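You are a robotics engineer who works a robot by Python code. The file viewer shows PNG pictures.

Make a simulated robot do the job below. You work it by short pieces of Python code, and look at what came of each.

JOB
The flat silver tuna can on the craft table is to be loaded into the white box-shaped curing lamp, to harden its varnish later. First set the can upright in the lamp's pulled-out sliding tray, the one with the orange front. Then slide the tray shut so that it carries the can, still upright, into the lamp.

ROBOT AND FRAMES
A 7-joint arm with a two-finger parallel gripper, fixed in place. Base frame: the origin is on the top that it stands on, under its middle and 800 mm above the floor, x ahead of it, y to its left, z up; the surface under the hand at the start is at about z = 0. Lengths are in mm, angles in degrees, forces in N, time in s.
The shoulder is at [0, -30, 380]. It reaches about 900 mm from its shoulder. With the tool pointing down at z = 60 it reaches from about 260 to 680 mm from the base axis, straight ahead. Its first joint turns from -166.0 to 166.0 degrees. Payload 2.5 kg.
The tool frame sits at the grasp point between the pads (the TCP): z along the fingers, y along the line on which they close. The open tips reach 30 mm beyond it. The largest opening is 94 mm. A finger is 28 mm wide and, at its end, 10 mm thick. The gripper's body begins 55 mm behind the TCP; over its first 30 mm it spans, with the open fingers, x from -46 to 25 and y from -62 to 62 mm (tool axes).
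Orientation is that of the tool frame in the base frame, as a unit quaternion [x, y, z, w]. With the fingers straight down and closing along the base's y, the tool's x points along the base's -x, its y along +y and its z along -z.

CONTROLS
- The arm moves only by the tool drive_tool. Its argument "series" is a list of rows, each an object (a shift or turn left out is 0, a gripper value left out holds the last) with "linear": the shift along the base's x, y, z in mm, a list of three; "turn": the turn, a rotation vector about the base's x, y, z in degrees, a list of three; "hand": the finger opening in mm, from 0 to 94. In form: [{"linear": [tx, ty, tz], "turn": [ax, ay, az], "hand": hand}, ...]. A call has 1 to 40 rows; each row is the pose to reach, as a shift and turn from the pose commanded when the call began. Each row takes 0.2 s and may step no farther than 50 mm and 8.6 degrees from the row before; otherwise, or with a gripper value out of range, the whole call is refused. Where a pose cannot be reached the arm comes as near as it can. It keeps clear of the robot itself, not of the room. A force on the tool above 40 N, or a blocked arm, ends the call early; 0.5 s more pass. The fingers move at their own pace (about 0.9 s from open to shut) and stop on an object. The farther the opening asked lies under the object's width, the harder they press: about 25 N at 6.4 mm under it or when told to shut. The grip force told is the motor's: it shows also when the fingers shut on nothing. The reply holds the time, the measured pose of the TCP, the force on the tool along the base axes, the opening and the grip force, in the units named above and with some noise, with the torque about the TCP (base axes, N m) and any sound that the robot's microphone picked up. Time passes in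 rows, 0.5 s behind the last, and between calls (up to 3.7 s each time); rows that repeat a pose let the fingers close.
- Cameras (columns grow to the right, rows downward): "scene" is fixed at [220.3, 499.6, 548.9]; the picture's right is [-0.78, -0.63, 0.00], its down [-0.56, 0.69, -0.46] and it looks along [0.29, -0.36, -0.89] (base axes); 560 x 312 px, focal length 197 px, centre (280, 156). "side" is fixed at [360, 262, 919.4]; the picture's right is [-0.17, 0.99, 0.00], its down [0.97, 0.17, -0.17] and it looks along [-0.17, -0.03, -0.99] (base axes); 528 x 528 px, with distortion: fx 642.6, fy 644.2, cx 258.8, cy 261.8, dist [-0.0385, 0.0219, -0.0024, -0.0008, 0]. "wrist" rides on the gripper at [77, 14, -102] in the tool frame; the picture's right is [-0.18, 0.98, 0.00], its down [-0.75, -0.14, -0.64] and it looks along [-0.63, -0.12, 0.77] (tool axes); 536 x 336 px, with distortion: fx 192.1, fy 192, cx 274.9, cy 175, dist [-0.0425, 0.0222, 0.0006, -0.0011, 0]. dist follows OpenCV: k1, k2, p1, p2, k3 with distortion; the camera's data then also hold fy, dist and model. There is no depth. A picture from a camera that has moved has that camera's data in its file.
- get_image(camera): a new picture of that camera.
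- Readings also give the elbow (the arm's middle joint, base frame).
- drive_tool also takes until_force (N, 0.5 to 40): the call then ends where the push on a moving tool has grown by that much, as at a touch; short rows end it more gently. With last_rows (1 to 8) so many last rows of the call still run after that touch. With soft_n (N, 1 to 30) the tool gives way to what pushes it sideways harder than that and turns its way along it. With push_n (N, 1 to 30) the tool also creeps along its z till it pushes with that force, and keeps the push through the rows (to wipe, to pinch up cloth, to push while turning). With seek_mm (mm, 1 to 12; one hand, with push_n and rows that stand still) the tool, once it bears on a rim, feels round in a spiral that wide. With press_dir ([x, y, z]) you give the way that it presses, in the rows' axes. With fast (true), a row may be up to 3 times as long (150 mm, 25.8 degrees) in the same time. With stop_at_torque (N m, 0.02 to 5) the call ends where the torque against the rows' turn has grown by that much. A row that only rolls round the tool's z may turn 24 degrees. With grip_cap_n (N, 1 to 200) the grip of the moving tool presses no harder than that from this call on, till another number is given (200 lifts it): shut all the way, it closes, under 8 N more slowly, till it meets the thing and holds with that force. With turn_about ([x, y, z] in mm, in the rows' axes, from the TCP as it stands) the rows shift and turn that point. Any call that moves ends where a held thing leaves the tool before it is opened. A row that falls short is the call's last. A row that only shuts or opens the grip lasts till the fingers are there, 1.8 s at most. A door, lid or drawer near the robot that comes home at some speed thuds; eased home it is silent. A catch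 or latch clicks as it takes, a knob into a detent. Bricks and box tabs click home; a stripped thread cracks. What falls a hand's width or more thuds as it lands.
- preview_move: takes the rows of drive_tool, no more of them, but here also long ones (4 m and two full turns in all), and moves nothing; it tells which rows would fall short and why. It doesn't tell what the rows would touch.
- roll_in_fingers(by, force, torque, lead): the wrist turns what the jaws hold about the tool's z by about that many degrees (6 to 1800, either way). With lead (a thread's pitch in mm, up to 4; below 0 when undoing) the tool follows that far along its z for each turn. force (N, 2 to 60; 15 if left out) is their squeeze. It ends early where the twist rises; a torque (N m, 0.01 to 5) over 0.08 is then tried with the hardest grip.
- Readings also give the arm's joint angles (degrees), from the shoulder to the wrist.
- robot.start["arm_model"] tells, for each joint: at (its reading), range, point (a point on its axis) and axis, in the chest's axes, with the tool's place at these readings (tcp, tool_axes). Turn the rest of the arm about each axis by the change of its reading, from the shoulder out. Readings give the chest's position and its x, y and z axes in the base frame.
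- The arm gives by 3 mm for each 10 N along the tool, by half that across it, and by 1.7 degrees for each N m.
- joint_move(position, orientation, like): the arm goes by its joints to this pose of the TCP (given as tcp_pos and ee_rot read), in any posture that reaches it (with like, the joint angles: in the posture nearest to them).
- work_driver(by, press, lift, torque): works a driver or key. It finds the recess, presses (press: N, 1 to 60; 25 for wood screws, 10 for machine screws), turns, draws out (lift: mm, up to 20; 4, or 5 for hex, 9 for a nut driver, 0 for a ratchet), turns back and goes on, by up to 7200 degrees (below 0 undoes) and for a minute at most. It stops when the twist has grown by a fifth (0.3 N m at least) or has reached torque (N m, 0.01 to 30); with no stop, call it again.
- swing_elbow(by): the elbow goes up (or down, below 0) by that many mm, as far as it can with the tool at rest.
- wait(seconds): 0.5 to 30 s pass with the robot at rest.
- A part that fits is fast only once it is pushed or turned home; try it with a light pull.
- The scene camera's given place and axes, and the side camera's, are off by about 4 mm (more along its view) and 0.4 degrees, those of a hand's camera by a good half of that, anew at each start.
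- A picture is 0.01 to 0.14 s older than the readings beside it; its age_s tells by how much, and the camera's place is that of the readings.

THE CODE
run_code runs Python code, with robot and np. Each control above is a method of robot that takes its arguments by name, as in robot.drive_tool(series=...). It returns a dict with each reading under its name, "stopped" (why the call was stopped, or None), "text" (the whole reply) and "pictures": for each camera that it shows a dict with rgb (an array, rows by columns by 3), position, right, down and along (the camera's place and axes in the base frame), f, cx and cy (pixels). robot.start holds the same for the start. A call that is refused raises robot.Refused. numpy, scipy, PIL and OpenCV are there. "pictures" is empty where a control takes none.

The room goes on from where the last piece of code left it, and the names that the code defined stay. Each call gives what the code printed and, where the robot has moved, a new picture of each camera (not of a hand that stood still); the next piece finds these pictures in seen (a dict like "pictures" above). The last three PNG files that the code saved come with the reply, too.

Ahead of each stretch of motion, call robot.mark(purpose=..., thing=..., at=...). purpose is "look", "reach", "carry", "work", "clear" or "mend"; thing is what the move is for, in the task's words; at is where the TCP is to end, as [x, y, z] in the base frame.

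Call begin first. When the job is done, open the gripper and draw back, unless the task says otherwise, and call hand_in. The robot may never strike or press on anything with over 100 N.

Request:
begin()

```text
The code runs in /workdir/runs/start0.
time_s: 0.0
tcp_pos: [341.7, 225.8, 275.2]
ee_rot: [-0.001, 1.0, 0.0, 0.0]
wrist_force: [0.2, -0.5, 0.7]
ft_torque: [-0.02, -0.01, 0.0]
width: 93.8
grasp_force: 0.1
joint angles: [-37.0, 24.1, -0.3, 114.2, 0.2, 41.7, 36.6]
elbow: [146.4, 78.5, 698.3]
chest position: [-0.5, -0.6, 380.7]
chest axes: [[1.0, -0.0002, 0.0], [0.0002, 1.0, 0.0], [0.0, 0.0, 1.0]]
at 0 s; pictures: scene, wrist, side
```

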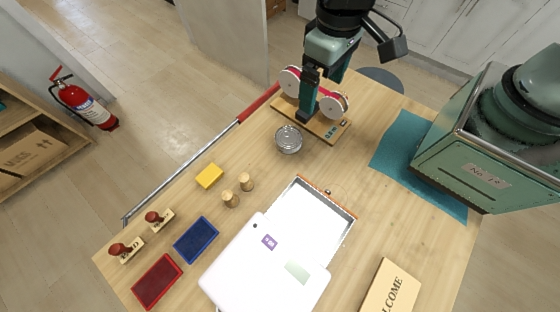

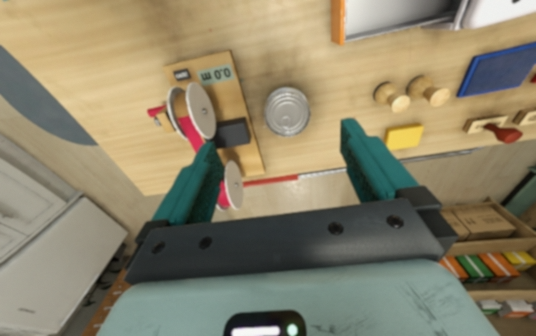

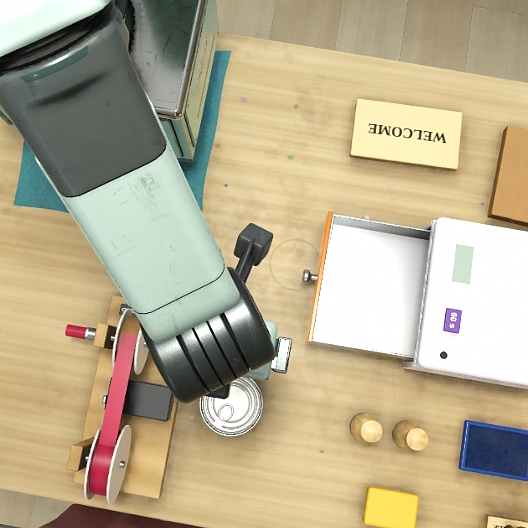

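```python
from PIL import Image
import cv2
print(robot.start.keys())
print(robot.start['arm_model'])
P=robot.start['pictures']
for k,v in P.items():
    print(k,{a:b for a,b in v.items() if a!='rgb'})
def up(p,box,s,name):
    im=Image.fromarray(p['rgb']).crop(box)
    im=im.resize((im.width*s,im.height*s),Image.BICUBIC); im.save(name)
up(P['side'],(170,180,528,470),3,'a.png')
up(P['scene'],(180,90,400,312),5,'b.png')
up(P['wrist'],(200,0,536,180),4,'c.png')
```

```text
dict_keys(['stopped', 'text', 'time_s', 'tcp_pos', 'ee_rot', 'wrist_force', 'ft_torque', 'width', 'grasp_force', 'joint angles', 'elbow', 'chest position', 'chest axes', 'pictures', 'arm_model'])
{'at': [-37.04, 24.09, -0.34, 114.24, 0.21, 41.68, 36.59], 'range': [[-164.0, 164.0], [-84.0, 118.0], [-147.0, 147.0], [2.0, 147.0], [-164.0, 164.0], [-115.0, 115.0], [-172.0, 172.0]], 'point': [[0.0, -30.0, -110.0], [0.0, -30.0, 0.0], [35.7, -3.0, 100.2], [146.4, 80.2, 318.7], [224.1, 138.1, 265.9], [341.9, 225.4, 101.2], [341.9, 225.4, 31.2]], 'axis': [[0.0, 0.0, -1.0], [-0.6024, 0.7982, 0.0], [0.3258, 0.2459, 0.9129], [-0.5981, 0.8014, -0.0024], [0.534, 0.3962, -0.7469], [-0.5959, 0.803, 0.0], [0.0, 0.0, -1.0]], 'slides': [False, False, False, False, False, False, False], 'tcp': [341.9, 225.4, -103.8], 'tool_axes': [[-1.0, 0.0001, 0.0], [0.0001, 1.0, 0.0], [0.0, 0.0, -1.0]]}
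scene {'position': array([220.3, 499.6, 548.9]), 'right': array([-0.7754, -0.6315,  0.    ]), 'down': array([-0.5598,  0.6873, -0.4628]), 'along': array([ 0.2922, -0.3588, -0.8865]), 'f': 196.6, 'cx': 280.0, 'cy': 156.0, 'age_s': 0.051}
wrist {'position': array([265.9, 239.6, 377.8]), 'right': array([0.183 , 0.9831, 0.0024]), 'down': array([ 0.7535, -0.1419,  0.642 ]), 'along': array([ 0.6315, -0.1157, -0.7667]), 'f': 192.1, 'cx': 274.9, 'cy': 175.0, 'fy': 192.0, 'dist': array([-0.0425,  0.0222,  0.0006, -0.0011,  0.    ]), 'model': 'radial', 'age_s': 0.049}
side {'position': array([360. , 262. , 919.4]), 'right': array([-0.1692,  0.9856,  0.    ]), 'down': array([ 0.9715,  0.1668, -0.1685]), 'along': array([-0.166 , -0.0285, -0.9857]), 'f': 642.6, 'cx': 258.8, 'cy': 261.8, 'fy': 644.2, 'dist': array([-0.0385,  0.0219, -0.0024, -0.0008,  0.    ]), 'model': 'radial', 'age_s': 0.096}
at 0 s; pictures: a.png, b.png, c.png
```

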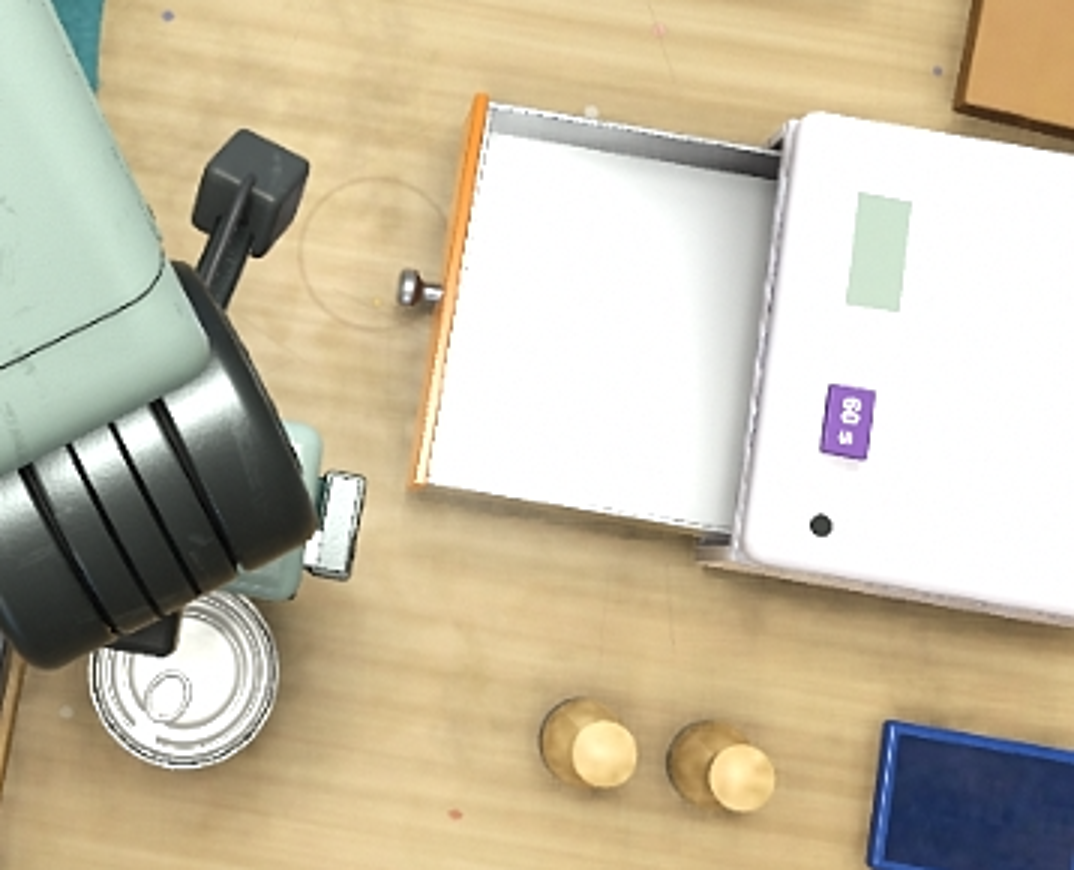

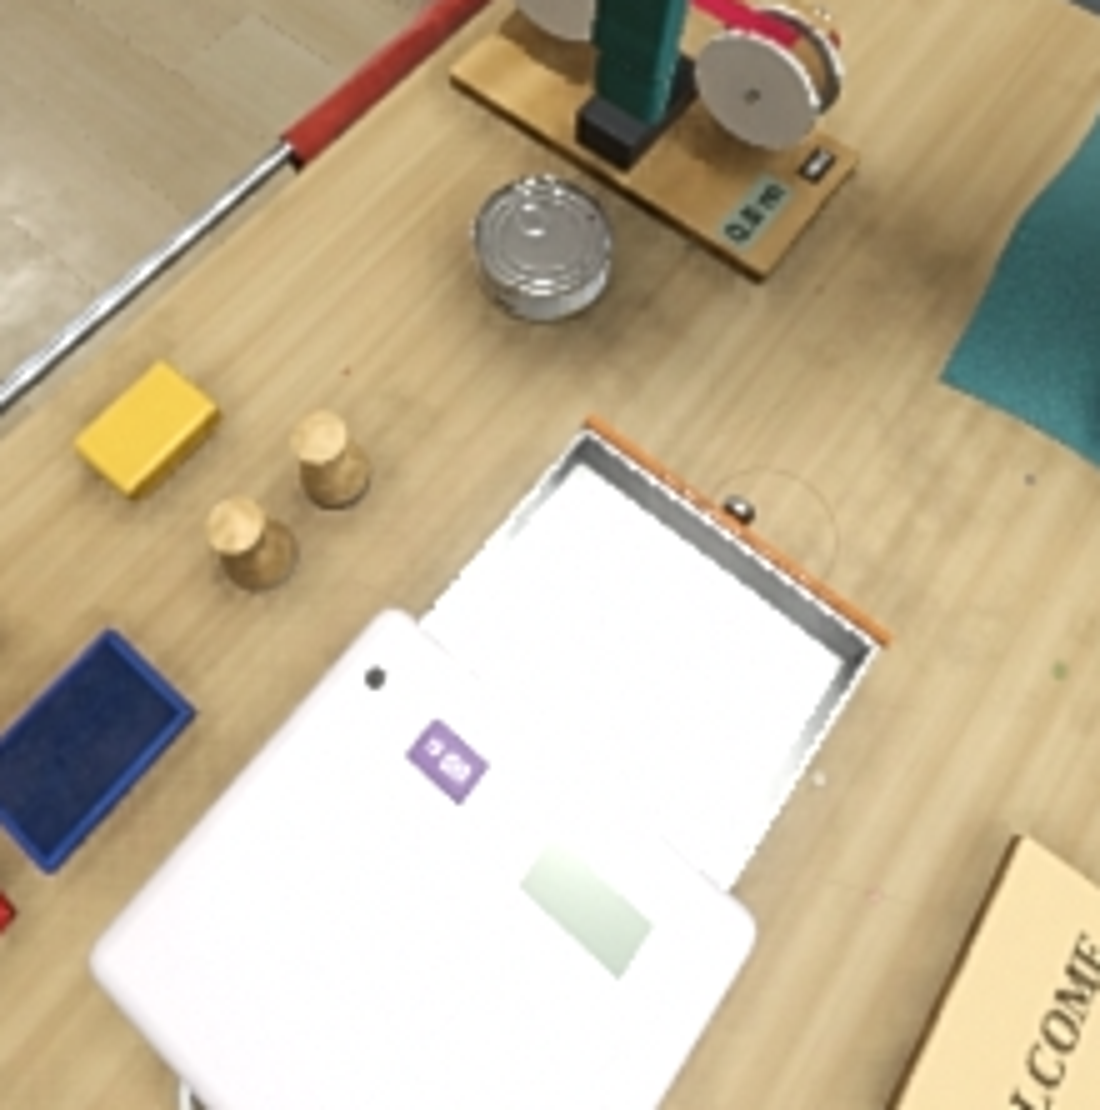

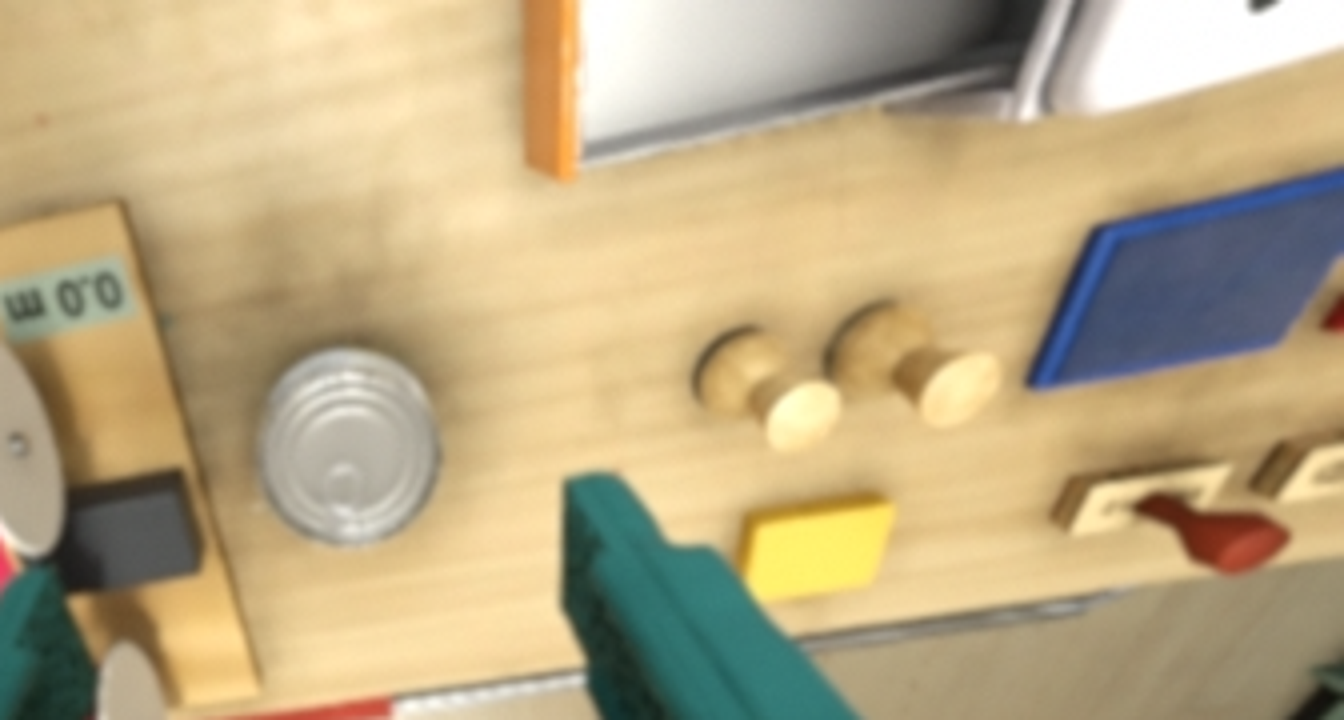

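```python
from scipy.spatial.transform import Rotation as Rot
from scipy.optimize import least_squares
def KD(p):
    K=np.array([[p['f'],0,p['cx']],[0,p.get('fy',p['f']),p['cy']],[0,0,1.]])
    return K,np.array(p.get('dist',np.zeros(5)),float)
def Rm(p): return np.array([p['right'],p['down'],p['along']],float)
def ray(p,uv):
    K,D=KD(p)
    n=cv2.undistortPoints(np.array([[uv]],float),K,D)[0,0]
    d=Rm(p).T@np.array([n[0],n[1],1.]); return np.array(p['position'],float),d/np.linalg.norm(d)
def proj(p,X):
    K,D=KD(p); X=np.atleast_2d(np.array(X,float))
    c=(X-p['position'])@Rm(p).T
    return cv2.projectPoints(c,np.zeros(3),np.zeros(3),K,D)[0][:,0]
def onz(p,uv,z):
    o,d=ray(p,uv); return o+d*(z-o[2])/d[2]
def tri(obs):
    A=np.zeros((3,3));b=np.zeros(3)
    rs=[ray(p,uv) for p,uv in obs]
    for o,d in rs:
        M=np.eye(3)-np.outer(d,d);A+=M;b+=M@o
    X=np.linalg.solve(A,b)
    return X.round(1),[round(float(np.linalg.norm(np.cross(X-o,d))),1) for o,d in rs]
S,C,W=P['side'],P['scene'],P['wrist']
a=lambda x,y:(S,(170+x/3-.5,180+y/3-.5))
b=lambda x,y:(C,(180+x/5-.5,90+y/5-.5))
c=lambda x,y:(W,(200+x/4-.5,y/4-.5))
print('can top',tri([a(184,677),b(542,238),c(349,458)]))
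print('front far corner',tri([a(417,488),b(590,421),c(568,178)]))
print('front near corner',tri([a(482,95),b(888,640)]))
print('knob',tri([a(410,288),b(739,509)]))
print('led',tri([a(821,525),b(375,678),c(1266,0)]))
print('60s',tri([a(848,422),b(447,762)]))
print('spot',tri([a(455,815),b(346,371)]))
print('spot',tri([a(168,16),b(1030,479)]))
print('spot',tri([a(591,112),b(819,778)]))
print('peg',tri([a(604,755),b(320,437),c(803,415)]))
print('peg',tri([a(741,778),b(236,526),c(958,390)]))
print('floor corner',tri([a(490,134),b(843,659)]))
up(S,(190,365,275,445),11,'a.png')
up(C,(265,115,315,165),18,'b.png')
up(W,(255,78,320,145),14,'c.png')
```

```text
can top (array([407. , 233.7,  46.8]), [2.9, 2.4, 4.6])
front far corner (array([309.5, 320.4,  76.7]), [2.4, 1.4, 1.7])
front near corner (array([134.5, 320.8,  78.2]), [0.4, 0.4])
knob (array([222.8, 303.6,  58.4]), [0.1, 0.1])
led (array([301.6, 485.2, 110.3]), [1.3, 0.8, 0.8])
60s (array([256.7, 490.6, 115.6]), [0.1, 0.1])
spot (array([451.2, 363.9,  18.3]), [0.0, 0.0])
spot (array([105.1, 169.2,  18.6]), [0.1, 0.1])
spot (array([117.6, 378. ,  17.7]), [0.4, 0.4])
peg (array([408.4, 415.9,  77. ]), [1.7, 2.1, 3.5])
peg (array([408.8, 475.2,  75.3]), [1.3, 1.6, 2.6])
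floor corner (array([141.8, 329.7,  42.3]), [0.5, 0.5])
at 0 s; pictures: a.png, b.png, c.png
```

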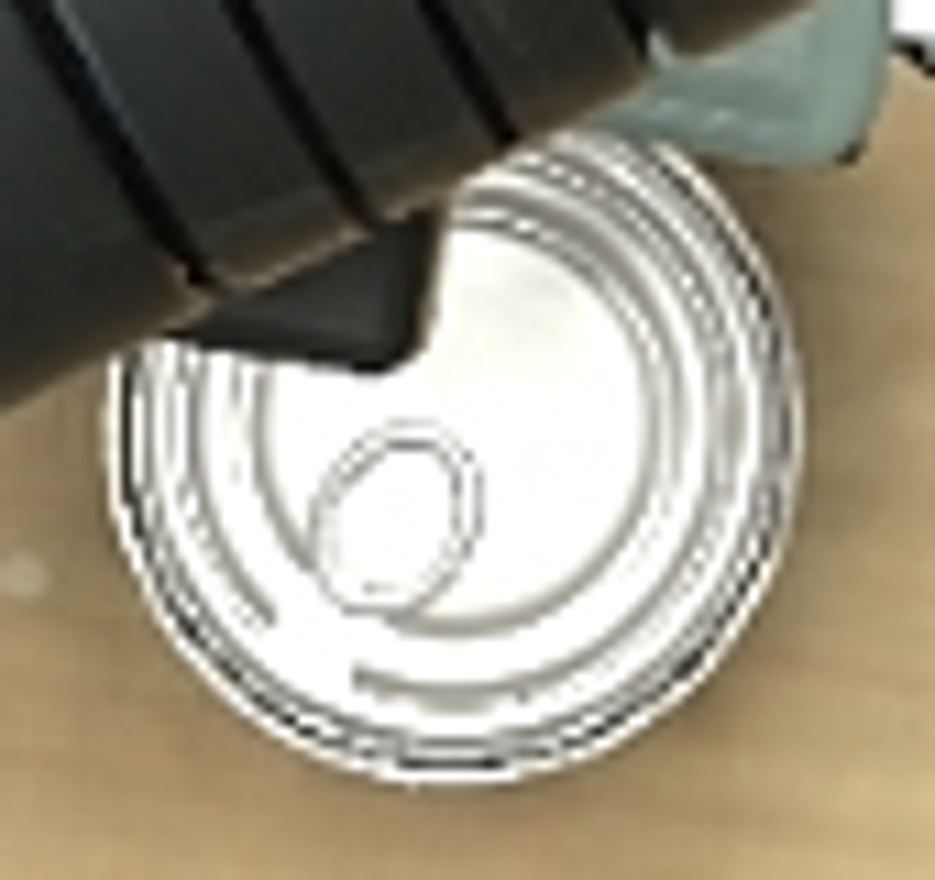

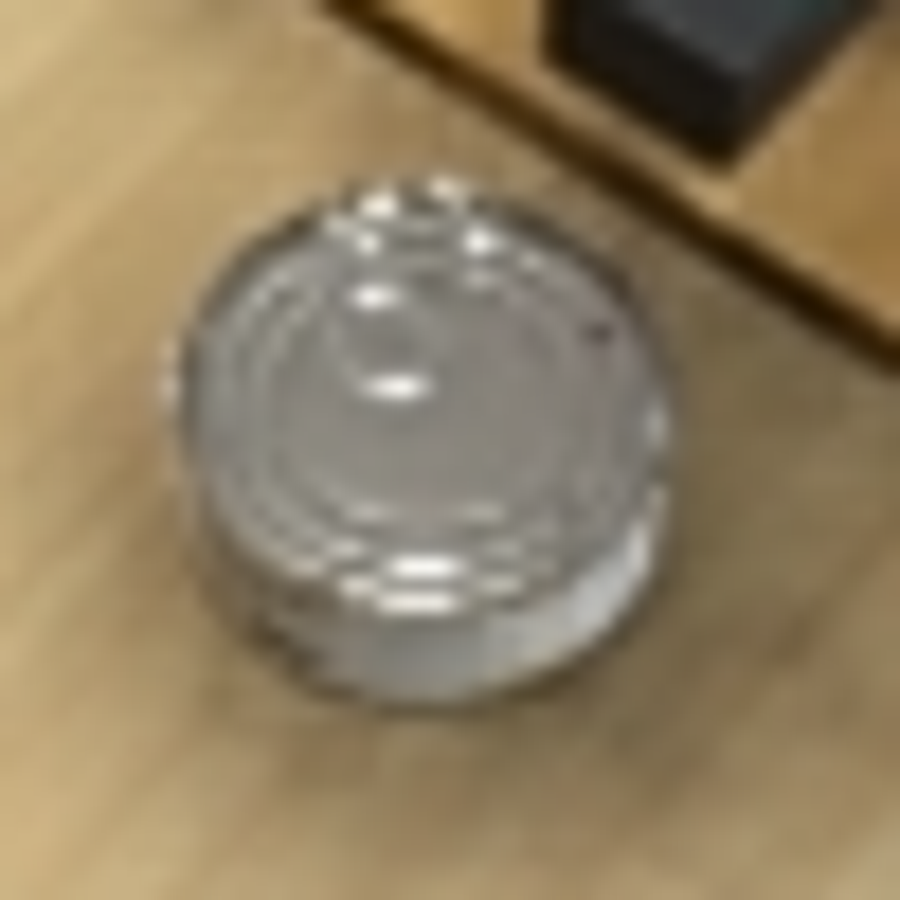

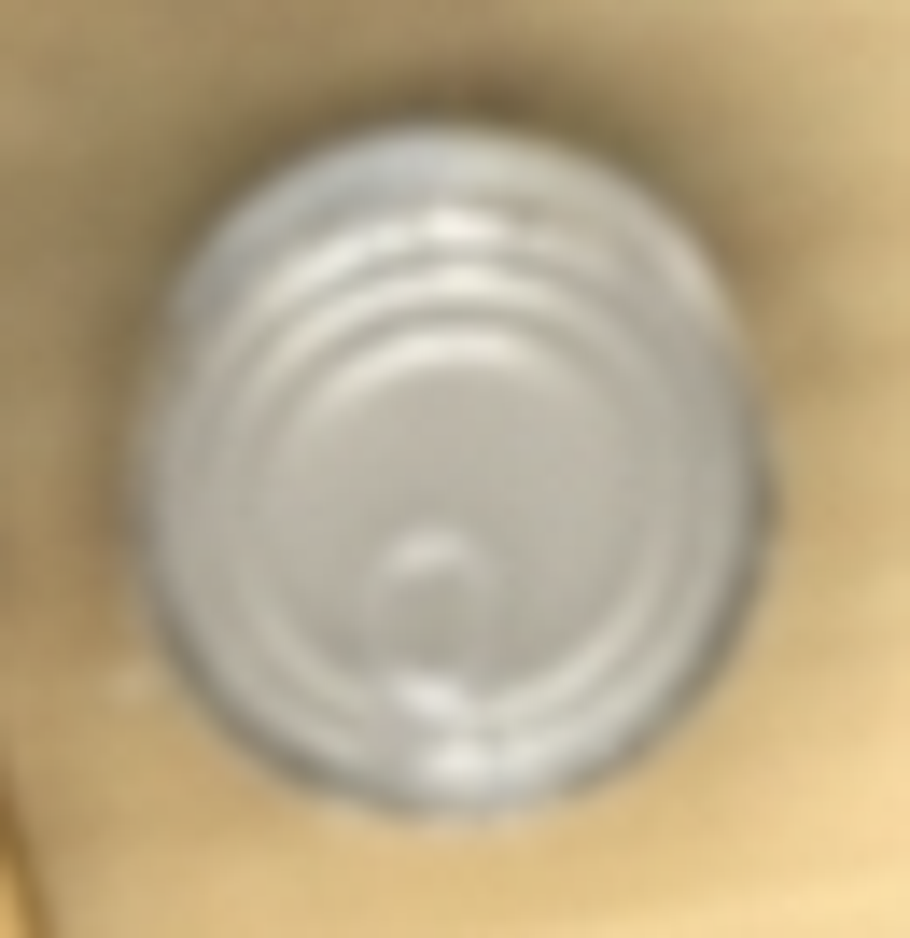

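```python
def avg(cam,n=6):
    ps=[robot.get_image(camera=cam)['pictures'][cam] for i in range(n)]
    q=dict(ps[-1]); q['rgb']=np.mean([p['rgb'].astype(float) for p in ps],0).round().astype(np.uint8)
    for k in ('position','right','down','along'): q[k]=np.mean([p[k] for p in ps],0)
    return q
S,C,W=avg('side'),avg('scene'),avg('wrist')
print(W['position'],W['along'])
up(W,(0,0,536,230),3,'a.png')
up(C,(80,50,500,312),4,'b.png')
up(S,(0,0,528,528),3,'c.png')
```

```text
[265.9 239.6 377.8] [ 0.6315 -0.1157 -0.7667]
at 0 s; pictures: a.png, b.png, c.png
```

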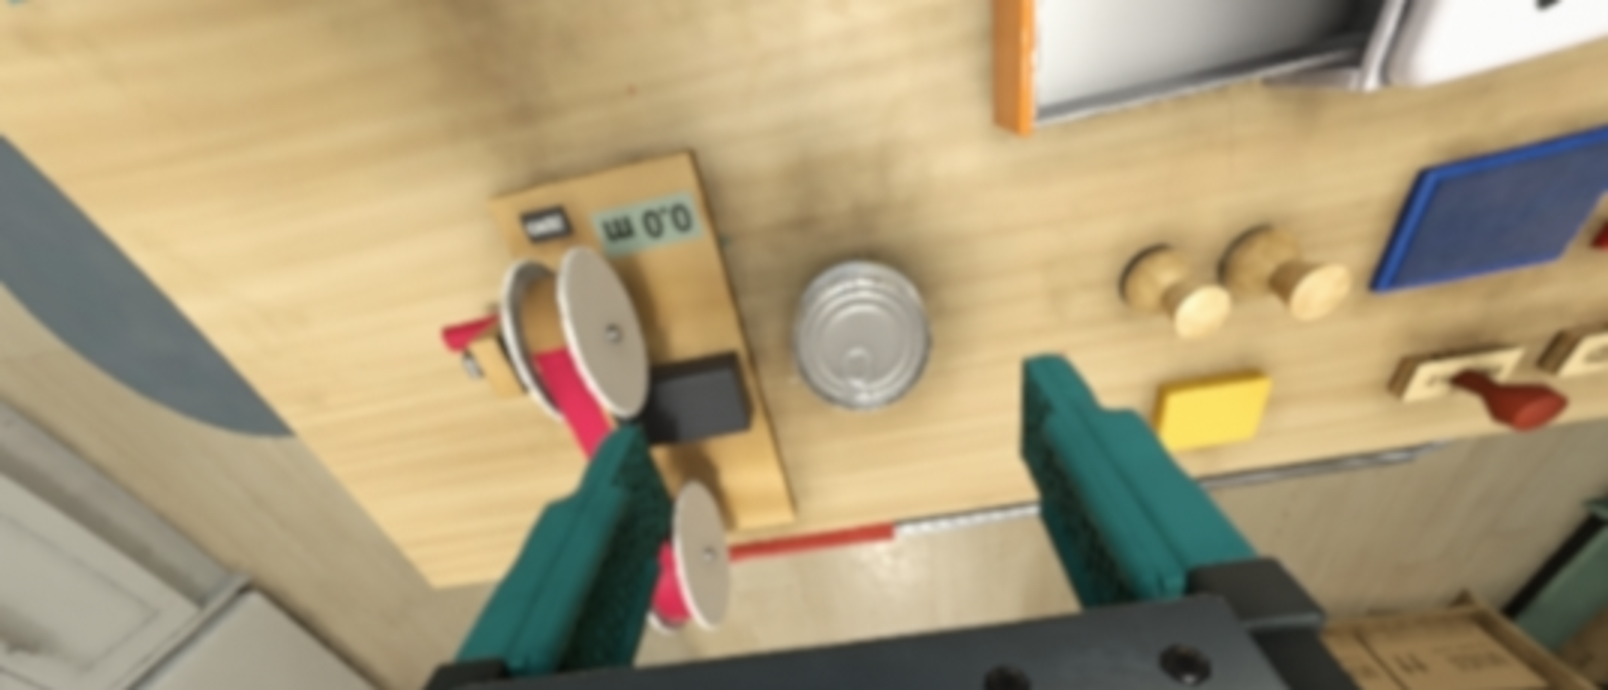

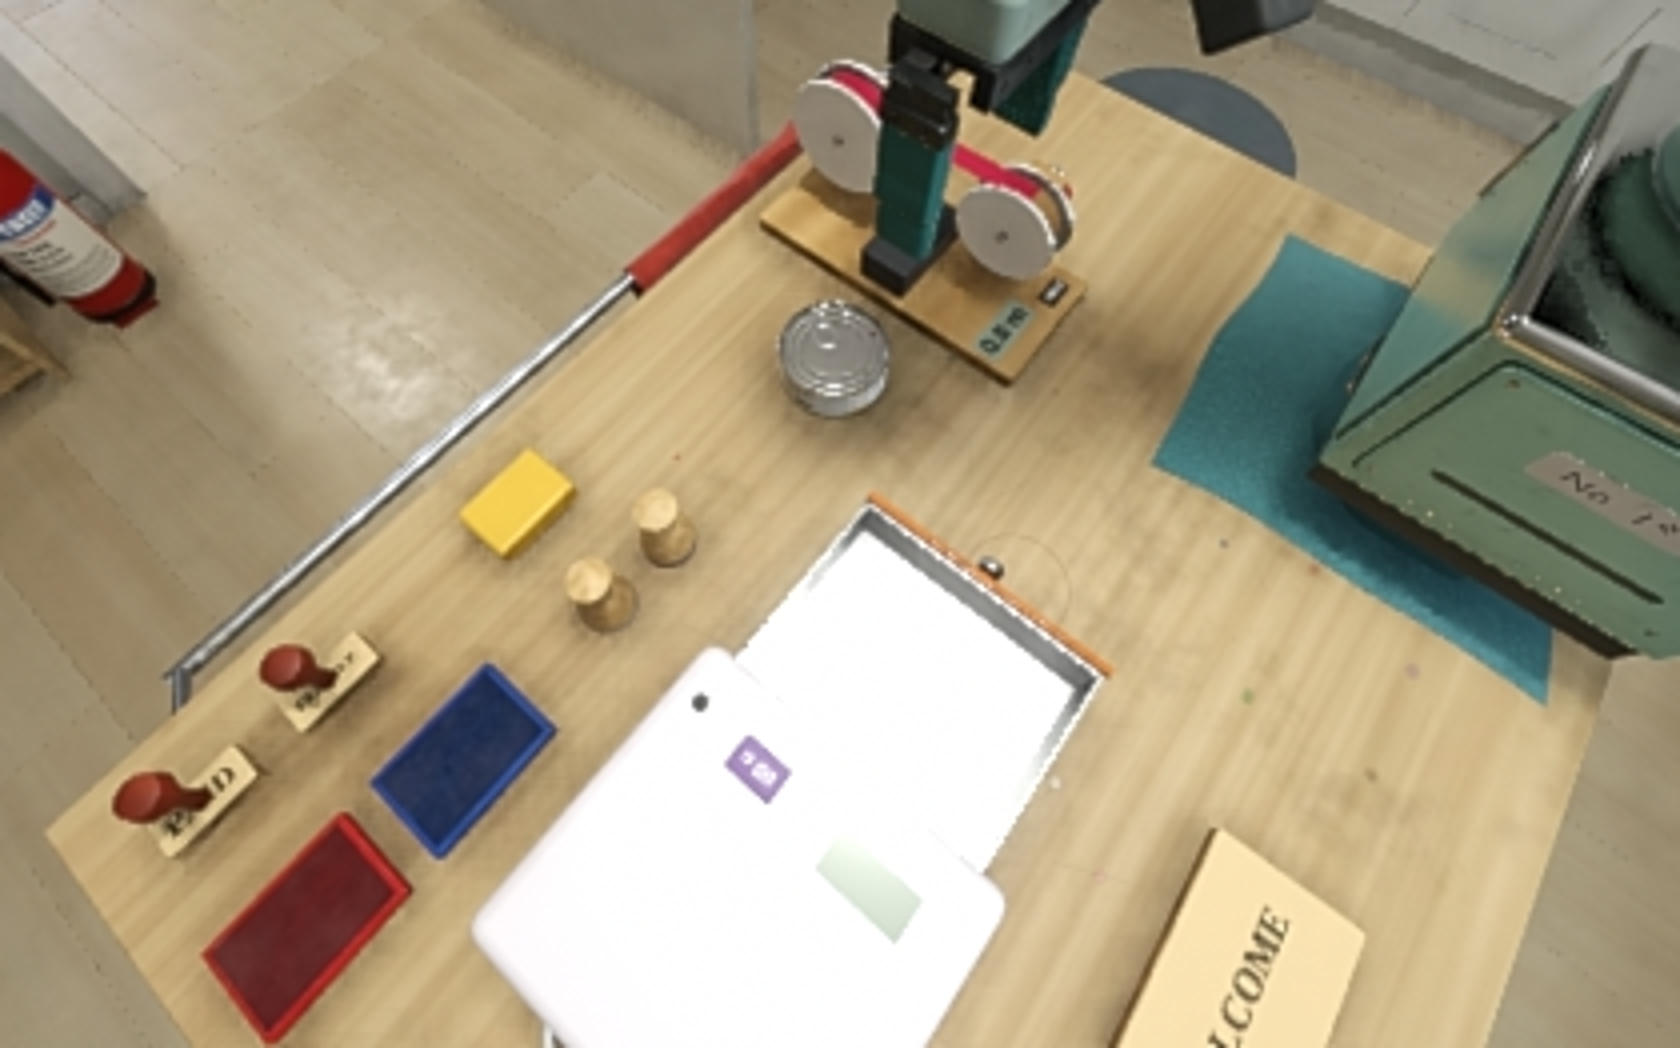

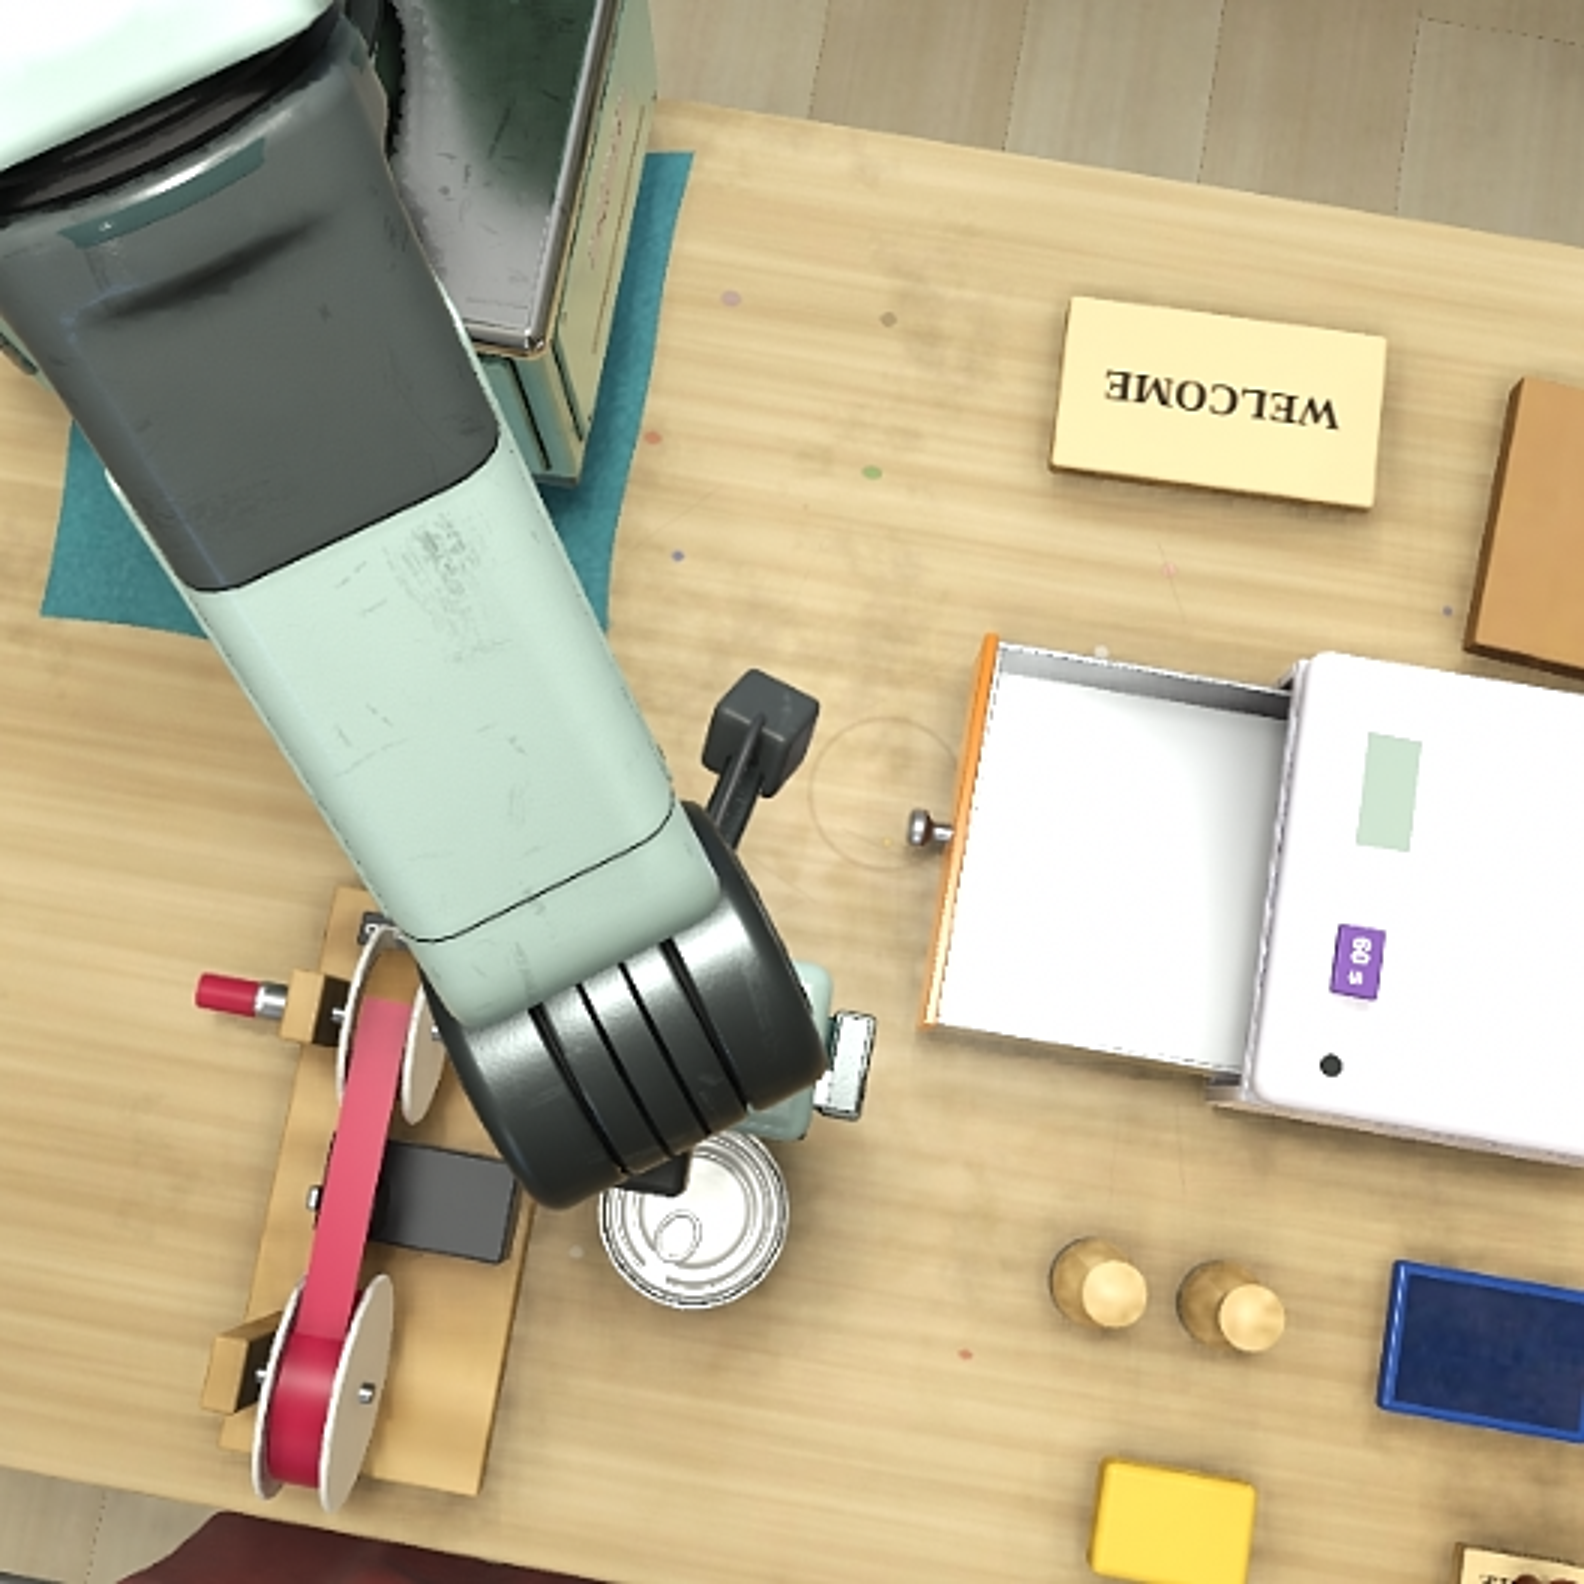

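```python
w=lambda x,y:('W',(x/3-.5,y/3-.5))
cc=lambda x,y:('C',(80+x/4-.5,50+y/4-.5))
s=lambda x,y:('S',(x/3-.5,y/3-.5))
pts={
'sp1':([s(965,1354),cc(677,457)],0),
'sp2':([s(678,556),cc(1224,543)],0),
'sp3':([s(1101,652),cc(1055,783)],0),
'sp4':([s(653,438),cc(1314,570)],0),
'sp5':([s(872,472),cc(1248,696)],0),
'sp6':([s(731,298),cc(1412,671)],0),
'sp7':([s(888,319),cc(1372,774)],0),
'sp8':([s(1169,570),cc(1099,877)],0),
'sp9':([s(576,1252),w(793,381)],0),
'mat1':([s(694,152),cc(1546,705)],1),
'mat2':([s(41,615),cc(1287,234)],1),
'can':([('S',(190+454/11-.5,365+436/11-.5)),('C',(265+420/18-.5,115+402/18-.5)),('W',(255+456/14-.5,78+505/14-.5))],None),
'ffar':([s(927,1028),cc(872,495),w(1026,133)],None),
'fnear':([s(992,634),cc(1112,672)],None),
'knob':([s(919,828),cc(991,568)],None),
'led':([s(1331,1065),cc(700,702),w(1550,-1)],None),
'60':([s(1358,962),cc(758,769)],None),
'peg1':([s(1114,1295),cc(656,510),w(1202,311)],None),
'peg2':([s(1251,1318),cc(589,581),w(1319,292)],None),
'hub1':([s(368,1393),cc(838,141),w(711,553)],None),
'hub2':([cc(1001,237),w(615,333)],None),
'board1':([s(478,1494),cc(760,221),w(792,519)],None),
'board2':([cc(1009,378),w(690,152)],None),
'board3':([s(338,886),cc(1087,286),w(489,199)],None),
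'blue1':([s(1396,1261),cc(556,732),w(1420,169)],None),
'blue2':([s(1381,1408),cc(489,663),w(1376,292)],None),
'y1':([s(1256,1484),cc(459,515),w(1271,375)],None),
}
# y1 check below
pts['y1']=([s(1256,1484),cc(504,556),w(1271,375)],None)
cams={'S':S,'C':C,'W':W}
def adj(p,d):
    q=dict(p);R=Rot.from_rotvec(np.radians(d[3:6])).as_matrix()
    q['position']=p['position']+d[:3]
    for k in('right','down','along'):q[k]=R@p[k]
    return q
names=list(pts)
X0=np.array([tri([(cams[k],uv) for k,uv in pts[n][0]])[0] for n in names])
def res(x,off=0,zs=.5):
    cs={k:adj(cams[k],x[6*i:6*i+6]) for i,k in enumerate('SCW')}
    r=list(x[:18]/np.array([3,3,4,.3,.3,.3]*2+[1.6,1.6,2,.17,.17,.17]))
    for j,n in enumerate(names):
        X=x[18+3*j:21+3*j]
        for k,uv in pts[n][0]: r+=list((proj(cs[k],X)[0]-np.array(uv)-off)/.4)
        if pts[n][1] is not None:r.append((X[2]-pts[n][1])/zs)
    return np.array(r)
for off in (.5,0):
    o=least_squares(res,np.r_[np.zeros(18),X0.ravel()],loss='soft_l1',f_scale=2,args=(off,))
    print(off,o.cost,o.x[:18].reshape(3,6).round(2))
    cs={k:adj(cams[k],o.x[6*i:6*i+6]) for i,k in enumerate('SCW')}
    for j,n in enumerate(names):
        X=o.x[18+3*j:21+3*j]
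        print(n,X0[j],X.round(1),[(proj(cs[k],X)[0]-uv-off).round(1).tolist() for k,uv in pts[n][0]])
```

```text
0.5 29.749564888074772 [[ 1.18  0.92  1.36  0.14 -0.03  0.11]
 [ 0.29  7.41 -3.75  0.19  0.03  0.22]
 [-0.42 -1.82 -1.28  0.02 -0.03 -0.09]]
sp1 [450.8 363.9  18.4] [454.7 370.3   0. ] [[0.1, 0.1], [0.2, 0.0]]
sp2 [105.3 169.2  18.9] [1.019e+02 1.705e+02 1.000e-01] [[-0.1, -0.0], [-0.1, 0.2]]
sp3 [117.3 378.2  16.6] [114.  384.1  -0. ] [[0.1, 0.0], [0.1, -0.1]]
sp4 [ 47.4 146.2  15.9] [ 43.9 147.5  -0. ] [[0.1, -0.1], [-0.1, -0.2]]
sp5 [ 47.2 254.9  17.2] [ 42.8 258.1   0. ] [[-0.0, 0.0], [-0.0, 0.1]]
sp6 [-30.4 171.3  15.7] [-35.5 172.9  -0. ] [[0.0, 0.1], [0.1, -0.0]]
sp7 [-32.1 250.   17.4] [-38.2 253.    0. ] [[-0.1, -0.0], [-0.1, 0.1]]
sp8 [ 70.7 405.3  14.6] [ 6.700e+01  4.116e+02 -1.000e-01] [[0.2, 0.0], [0.2, -0.2]]
sp9 [437.3 182.8   6.7] [4.402e+02 1.837e+02 1.000e-01] [[-0.2, 0.2], [0.1, -0.4]]
mat1 [-103.3  139.6   18. ] [-110.2  140.3    1. ] [[-0.1, -0.1], [-0.2, 0.1]]
mat2 [ 186.1 -129.5   17.8] [ 185.6 -133.2    1. ] [[0.0, 0.1], [0.2, -0.1]]
can [405.9 234.   48.9] [411.3 235.6  28.5] [[-0.1, -0.3], [-0.1, 0.7], [-0.0, 0.6]]
ffar [309.5 320.1  78.3] [311.6 324.7  59.7] [[0.3, -0.7], [-0.6, -0.0], [-0.3, 0.4]]
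fnear [134.2 320.7  79.2] [131.4 325.2  63.5] [[0.0, 0.1], [0.1, 0.0]]
knob [222.6 303.3  56.2] [221.6 307.7  39.6] [[0.0, 0.1], [0.1, 0.0]]
led [301.6 485.1 110.4] [303.3 493.6  97.3] [[-0.4, 1.6], [-0.2, -0.2], [-0.0, -0.7]]
60 [256.8 490.3 116.4] [256.2 498.9 100.4] [[0.0, 0.0], [0.1, 0.0]]
peg1 [408.4 416.   76.5] [412.6 423.1  62. ] [[0.2, -0.2], [-0.0, 0.2], [-0.2, 0.4]]
peg2 [408.7 475.3  75.3] [412.4 483.4  62.5] [[0.2, -0.1], [-0.1, -0.2], [-0.1, 0.0]]
hub1 [496.3 119.1 113.2] [501.9 118.9 101.4] [[0.0, -0.0], [-0.0, 0.1], [-0.1, 0.1]]
hub2 [343.6 131.9 131.8] [353.  116.8  98.7] [[-0.2, -0.2], [-0.0, -0.1]]
board1 [545.1 159.2  27.5] [551.4 161.   15.3] [[-0.3, -0.1], [-0.0, -0.5], [1.1, -0.4]]
board2 [291.2 168.3  47.5] [293.7 160.5  15.8] [[0.3, 0.2], [0.1, 0.1]]
board3 [291.6  45.6  30.8] [292.8  43.1  16.4] [[0.0, 0.4], [0.1, -0.2], [-0.1, -0.4]]
blue1 [377.  553.4  13.6] [379.4 563.4  -0.6] [[0.1, 0.1], [0.4, 0.1], [0.0, 0.1]]
blue2 [441.2 552.3  20.6] [445.4 562.4   7.3] [[0.2, -0.4], [-0.3, -0.1], [-0.2, 0.3]]
y1 [482.3 497.9  31.4] [487.5 506.9  17.4] [[-0.1, 0.1], [0.2, 0.3], [0.1, 0.1]]
0 31.419036429237078 [[ 1.58  1.05  1.01  0.14 -0.    0.1 ]
 [-0.61  6.58 -4.51  0.2   0.15  0.17]
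 [-0.26 -1.78 -0.85  0.03 -0.07 -0.09]]
sp1 [450.8 363.9  18.4] [454.2 369.5   0. ] [[0.0, 0.1], [0.3, 0.1]]
sp2 [105.3 169.2  18.9] [1.014e+02 1.698e+02 1.000e-01] [[-0.1, 0.0], [-0.1, 0.2]]
sp3 [117.3 378.2  16.6] [113.5 383.3  -0. ] [[0.1, 0.1], [0.2, -0.1]]
sp4 [ 47.4 146.2  15.9] [ 43.4 146.8  -0. ] [[0.1, -0.1], [-0.1, -0.1]]
sp5 [ 47.2 254.9  17.2] [ 42.2 257.4   0. ] [[-0.0, 0.0], [-0.0, 0.1]]
sp6 [-30.4 171.3  15.7] [-36.1 172.2  -0. ] [[0.0, 0.0], [0.1, -0.0]]
sp7 [-32.1 250.   17.4] [-38.8 252.3   0. ] [[-0.1, -0.1], [-0.1, 0.1]]
sp8 [ 70.7 405.3  14.6] [ 6.650e+01  4.109e+02 -1.000e-01] [[0.2, 0.0], [0.2, -0.3]]
sp9 [437.3 182.8   6.7] [4.396e+02 1.830e+02 1.000e-01] [[-0.2, 0.2], [0.2, -0.4]]
mat1 [-103.3  139.6   18. ] [-110.9  139.6    1. ] [[-0.1, -0.1], [-0.2, 0.1]]
mat2 [ 186.1 -129.5   17.8] [ 185.  -133.9    1. ] [[0.0, 0.1], [0.3, -0.0]]
can [405.9 234.   48.9] [410.8 235.   28.5] [[-0.1, -0.2], [-0.0, 0.7], [0.0, 0.6]]
ffar [309.5 320.1  78.3] [311.2 324.1  60.1] [[0.3, -0.7], [-0.6, -0.1], [-0.3, 0.3]]
fnear [134.2 320.7  79.2] [130.9 324.5  63.4] [[0.0, 0.1], [0.1, 0.0]]
knob [222.6 303.3  56.2] [221.2 307.   39.7] [[0.0, 0.1], [0.1, 0.0]]
led [301.6 485.1 110.4] [303.  492.8  97.9] [[-0.4, 1.7], [-0.3, -0.3], [-0.0, -0.8]]
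60 [256.8 490.3 116.4] [255.8 498.2 100.6] [[0.0, 0.0], [0.0, 0.0]]
peg1 [408.4 416.   76.5] [412.  422.4  62.3] [[0.2, -0.2], [-0.0, 0.2], [-0.2, 0.4]]
peg2 [408.7 475.3  75.3] [411.8 482.6  62.8] [[0.2, -0.2], [-0.1, -0.2], [-0.2, 0.1]]
hub1 [496.3 119.1 113.2] [501.4 118.2 101.3] [[-0.0, -0.0], [-0.0, 0.1], [-0.0, 0.1]]
hub2 [343.6 131.9 131.8] [352.7 116.2  98.6] [[-0.2, -0.2], [-0.0, -0.1]]
board1 [545.1 159.2  27.5] [550.8 160.3  15. ] [[-0.3, -0.1], [-0.0, -0.4], [1.3, -0.4]]
board2 [291.2 168.3  47.5] [293.3 160.   16. ] [[0.3, 0.2], [0.1, 0.1]]
board3 [291.6  45.6  30.8] [292.4  42.5  16.4] [[0.0, 0.5], [0.1, -0.2], [-0.1, -0.4]]
blue1 [377.  553.4  13.6] [ 3.789e+02  5.624e+02 -2.000e-01] [[0.1, 0.1], [0.4, 0.2], [0.0, 0.2]]
blue2 [441.2 552.3  20.6] [444.8 561.4   7.6] [[0.2, -0.4], [-0.3, -0.0], [-0.2, 0.3]]
y1 [482.3 497.9  31.4] [486.9 506.   17.5] [[-0.2, 0.1], [0.2, 0.4], [0.1, 0.2]]
at 0 s; pictures: none, as the robot has not moved
```

```python
dS,dC,dW=o.x[:18].reshape(3,6)
last=robot.start
R0=Rot.from_quat([0,1,0,0])
def yawR(d): return Rot.from_euler('z',d,degrees=True)*R0
def rows_line(dp,turn=(0,0,0),n=6,hand=None,ease=True):
    out=[]
    for i in range(1,n+1):
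        t=i/n
        if ease: t=.5*t+.5*(3*t*t-2*t**3)
        r={'linear':(np.array(dp,float)*t).tolist(),'turn':(np.array(turn,float)*t).tolist()}
        if hand is not None:r['hand']=hand
        out.append(r)
    return out
def delta(pos,R=None):
    dp=np.array(pos,float)-np.array(last['tcp_pos'])
    tv=np.zeros(3) if R is None else np.degrees((R*Rot.from_quat(last['ee_rot']).inv()).as_rotvec())
    return dp,tv
def drive(rows,**k):
    global last
    last=robot.drive_tool(series=rows,**k); print(last['text']); return last
robot.mark(purpose='reach',thing='tuna can',at=[411,235,35])
dp,tv=delta([411,235,85],yawR(35))
drive(rows_line(dp,tv,7))
W1=avg('wrist',4)
up(W1,(180,40,380,200),6,'a.png')
```

```text
time_s: 1.9
tcp_pos: [411.6, 234.3, 83.6]
ee_rot: [-0.3, 0.954, 0.0, -0.002]
wrist_force: [-0.2, 0.5, 0.6]
ft_torque: [-0.01, 0.01, -0.01]
width: 93.8
grasp_force: 0.0
joint angles: [-28.1, 53.9, 6.2, 100.8, -11.3, 26.0, 7.0]
elbow: [279.4, 124.5, 565.6]
joints allow a turn about the tool's z of: [220.0, -220.0]
chest position: [-0.5, -0.6, 380.7]
chest axes: [[1.0, 0.0, 0.0], [0.0, 1.0, 0.0], [0.0, 0.0, 1.0]]
at 2 s; pictures: scene, wrist, side, a.png
```

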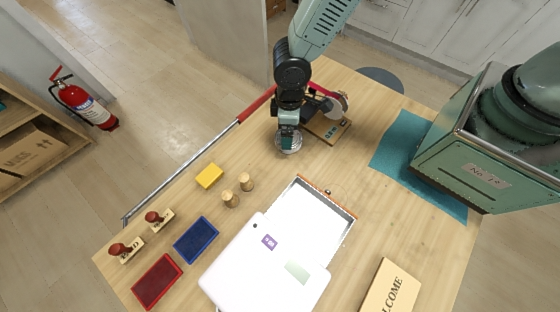

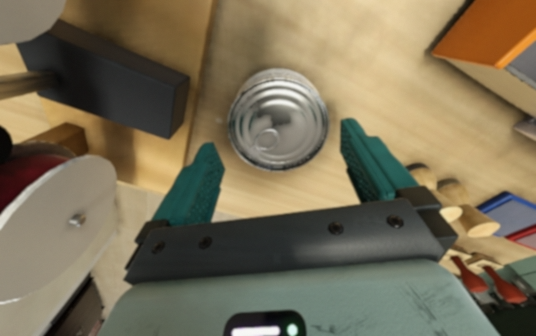

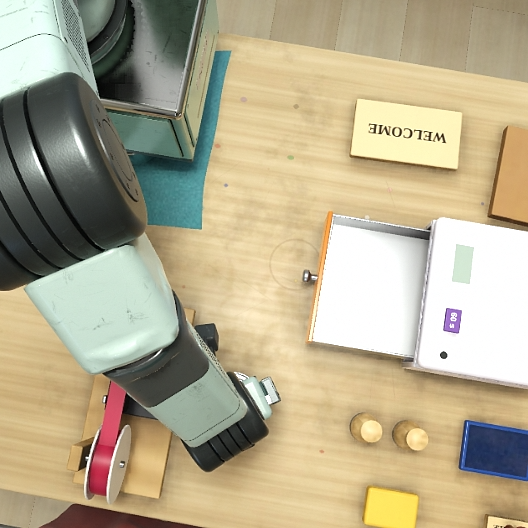

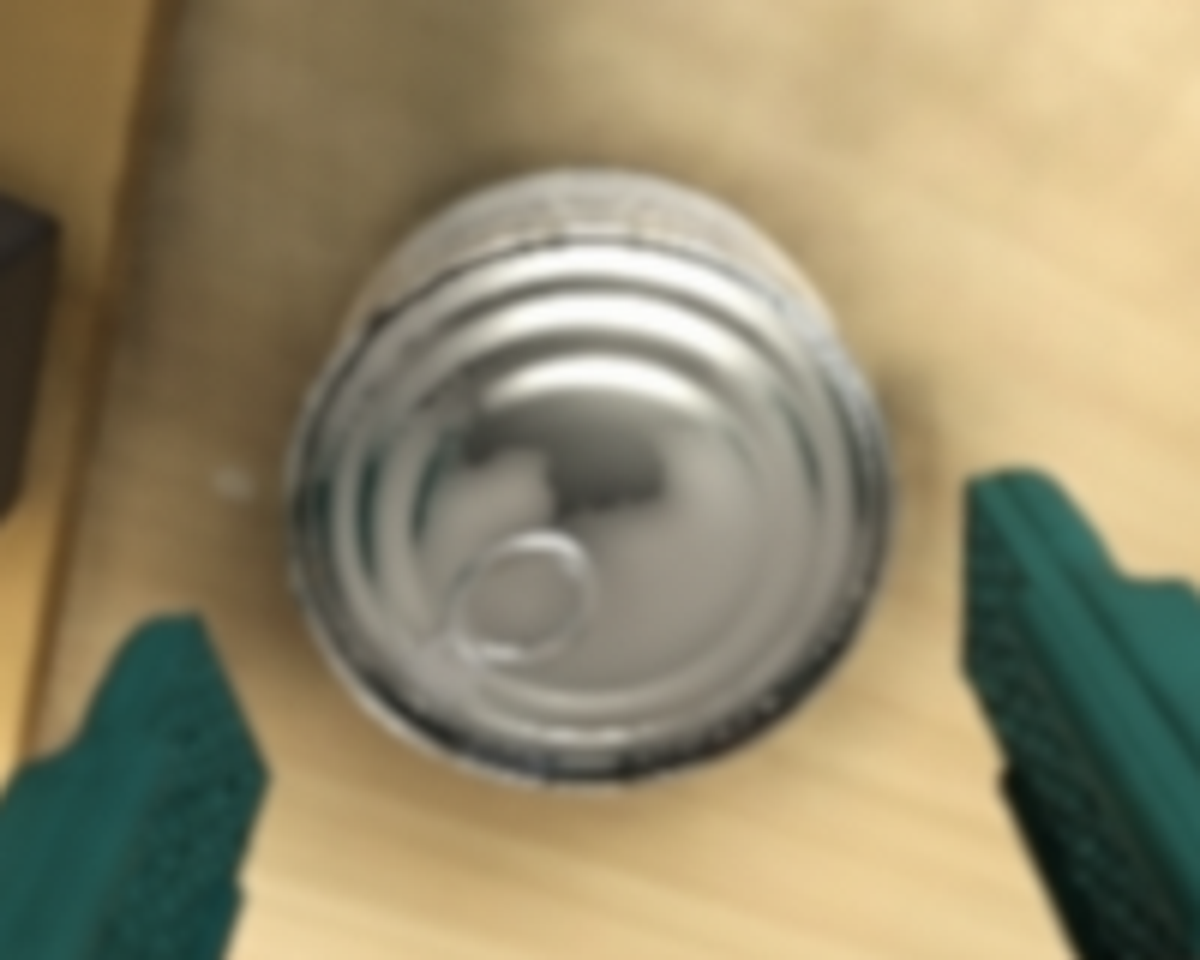

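```python
f=lambda x,y:(180+x/6-.5,40+y/6-.5)
rim=[(285,510),(297,420),(345,338),(450,260),(590,225),(730,254),(835,335),(885,420),(897,510),(880,605),(820,700),(720,768),(590,794),(460,772),(360,705),(303,615)]
bot=[(400,262),(470,200),(590,167),(700,196),(790,270)]
def circ(Q):
    o=least_squares(lambda x:np.hypot(Q[:,0]-x[0],Q[:,1]-x[1])-x[2],[411,235,42]);return o.x.round(1),np.abs(o.fun).max().round(1)
Rt=Rot.from_quat(last['ee_rot']);tp=np.array(last['tcp_pos'])
for z in(26,30,34,38):
    print(z,circ(np.array([onz(W1,f(*q),z) for q in rim])))
print(circ(np.array([onz(W1,f(*q),0) for q in bot])))
print([onz(W1,f(*q),0).round(1) for q in bot])
print('spot',onz(W1,f(232,484),0))
for q in[(198,614),(270,775),(968,478),(962,662)]:
    print(Rt.inv().apply(onz(W1,f(*q),tp[2]-30)-tp).round(1))
print(tri([(W1,f(232,484)),(W,w(793,381)[1])]))
up(W1,(400,0,536,150),7,'a.png')
```

```text
26 (array([418.1, 237.5,  47.1]), np.float64(0.6))
30 (array([416.3, 236.6,  45.9]), np.float64(0.6))
34 (array([414.4, 235.7,  44.7]), np.float64(0.6))
38 (array([412.6, 234.8,  43.6]), np.float64(0.6))
(array([409.5, 233.9,  39.8]), np.float64(0.3))
[array([396.9, 196.3,   0. ]), array([384.5, 202.9,   0. ]), array([373.2, 217.2,   0. ]), array([370. , 233.5,   0. ]), array([373.5, 250.9,   0. ])]
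spot [442.66535905 181.60615443   0.        ]
[  8.4 -51.4  30. ]
[-19.1 -51.4  29.9]
[ 9.  48.4 30.1]
[-18.   48.3  30. ]
(array([442.2, 182.7,  -1.1]), [1.5, 1.5])
at 2 s; pictures: a.png
```

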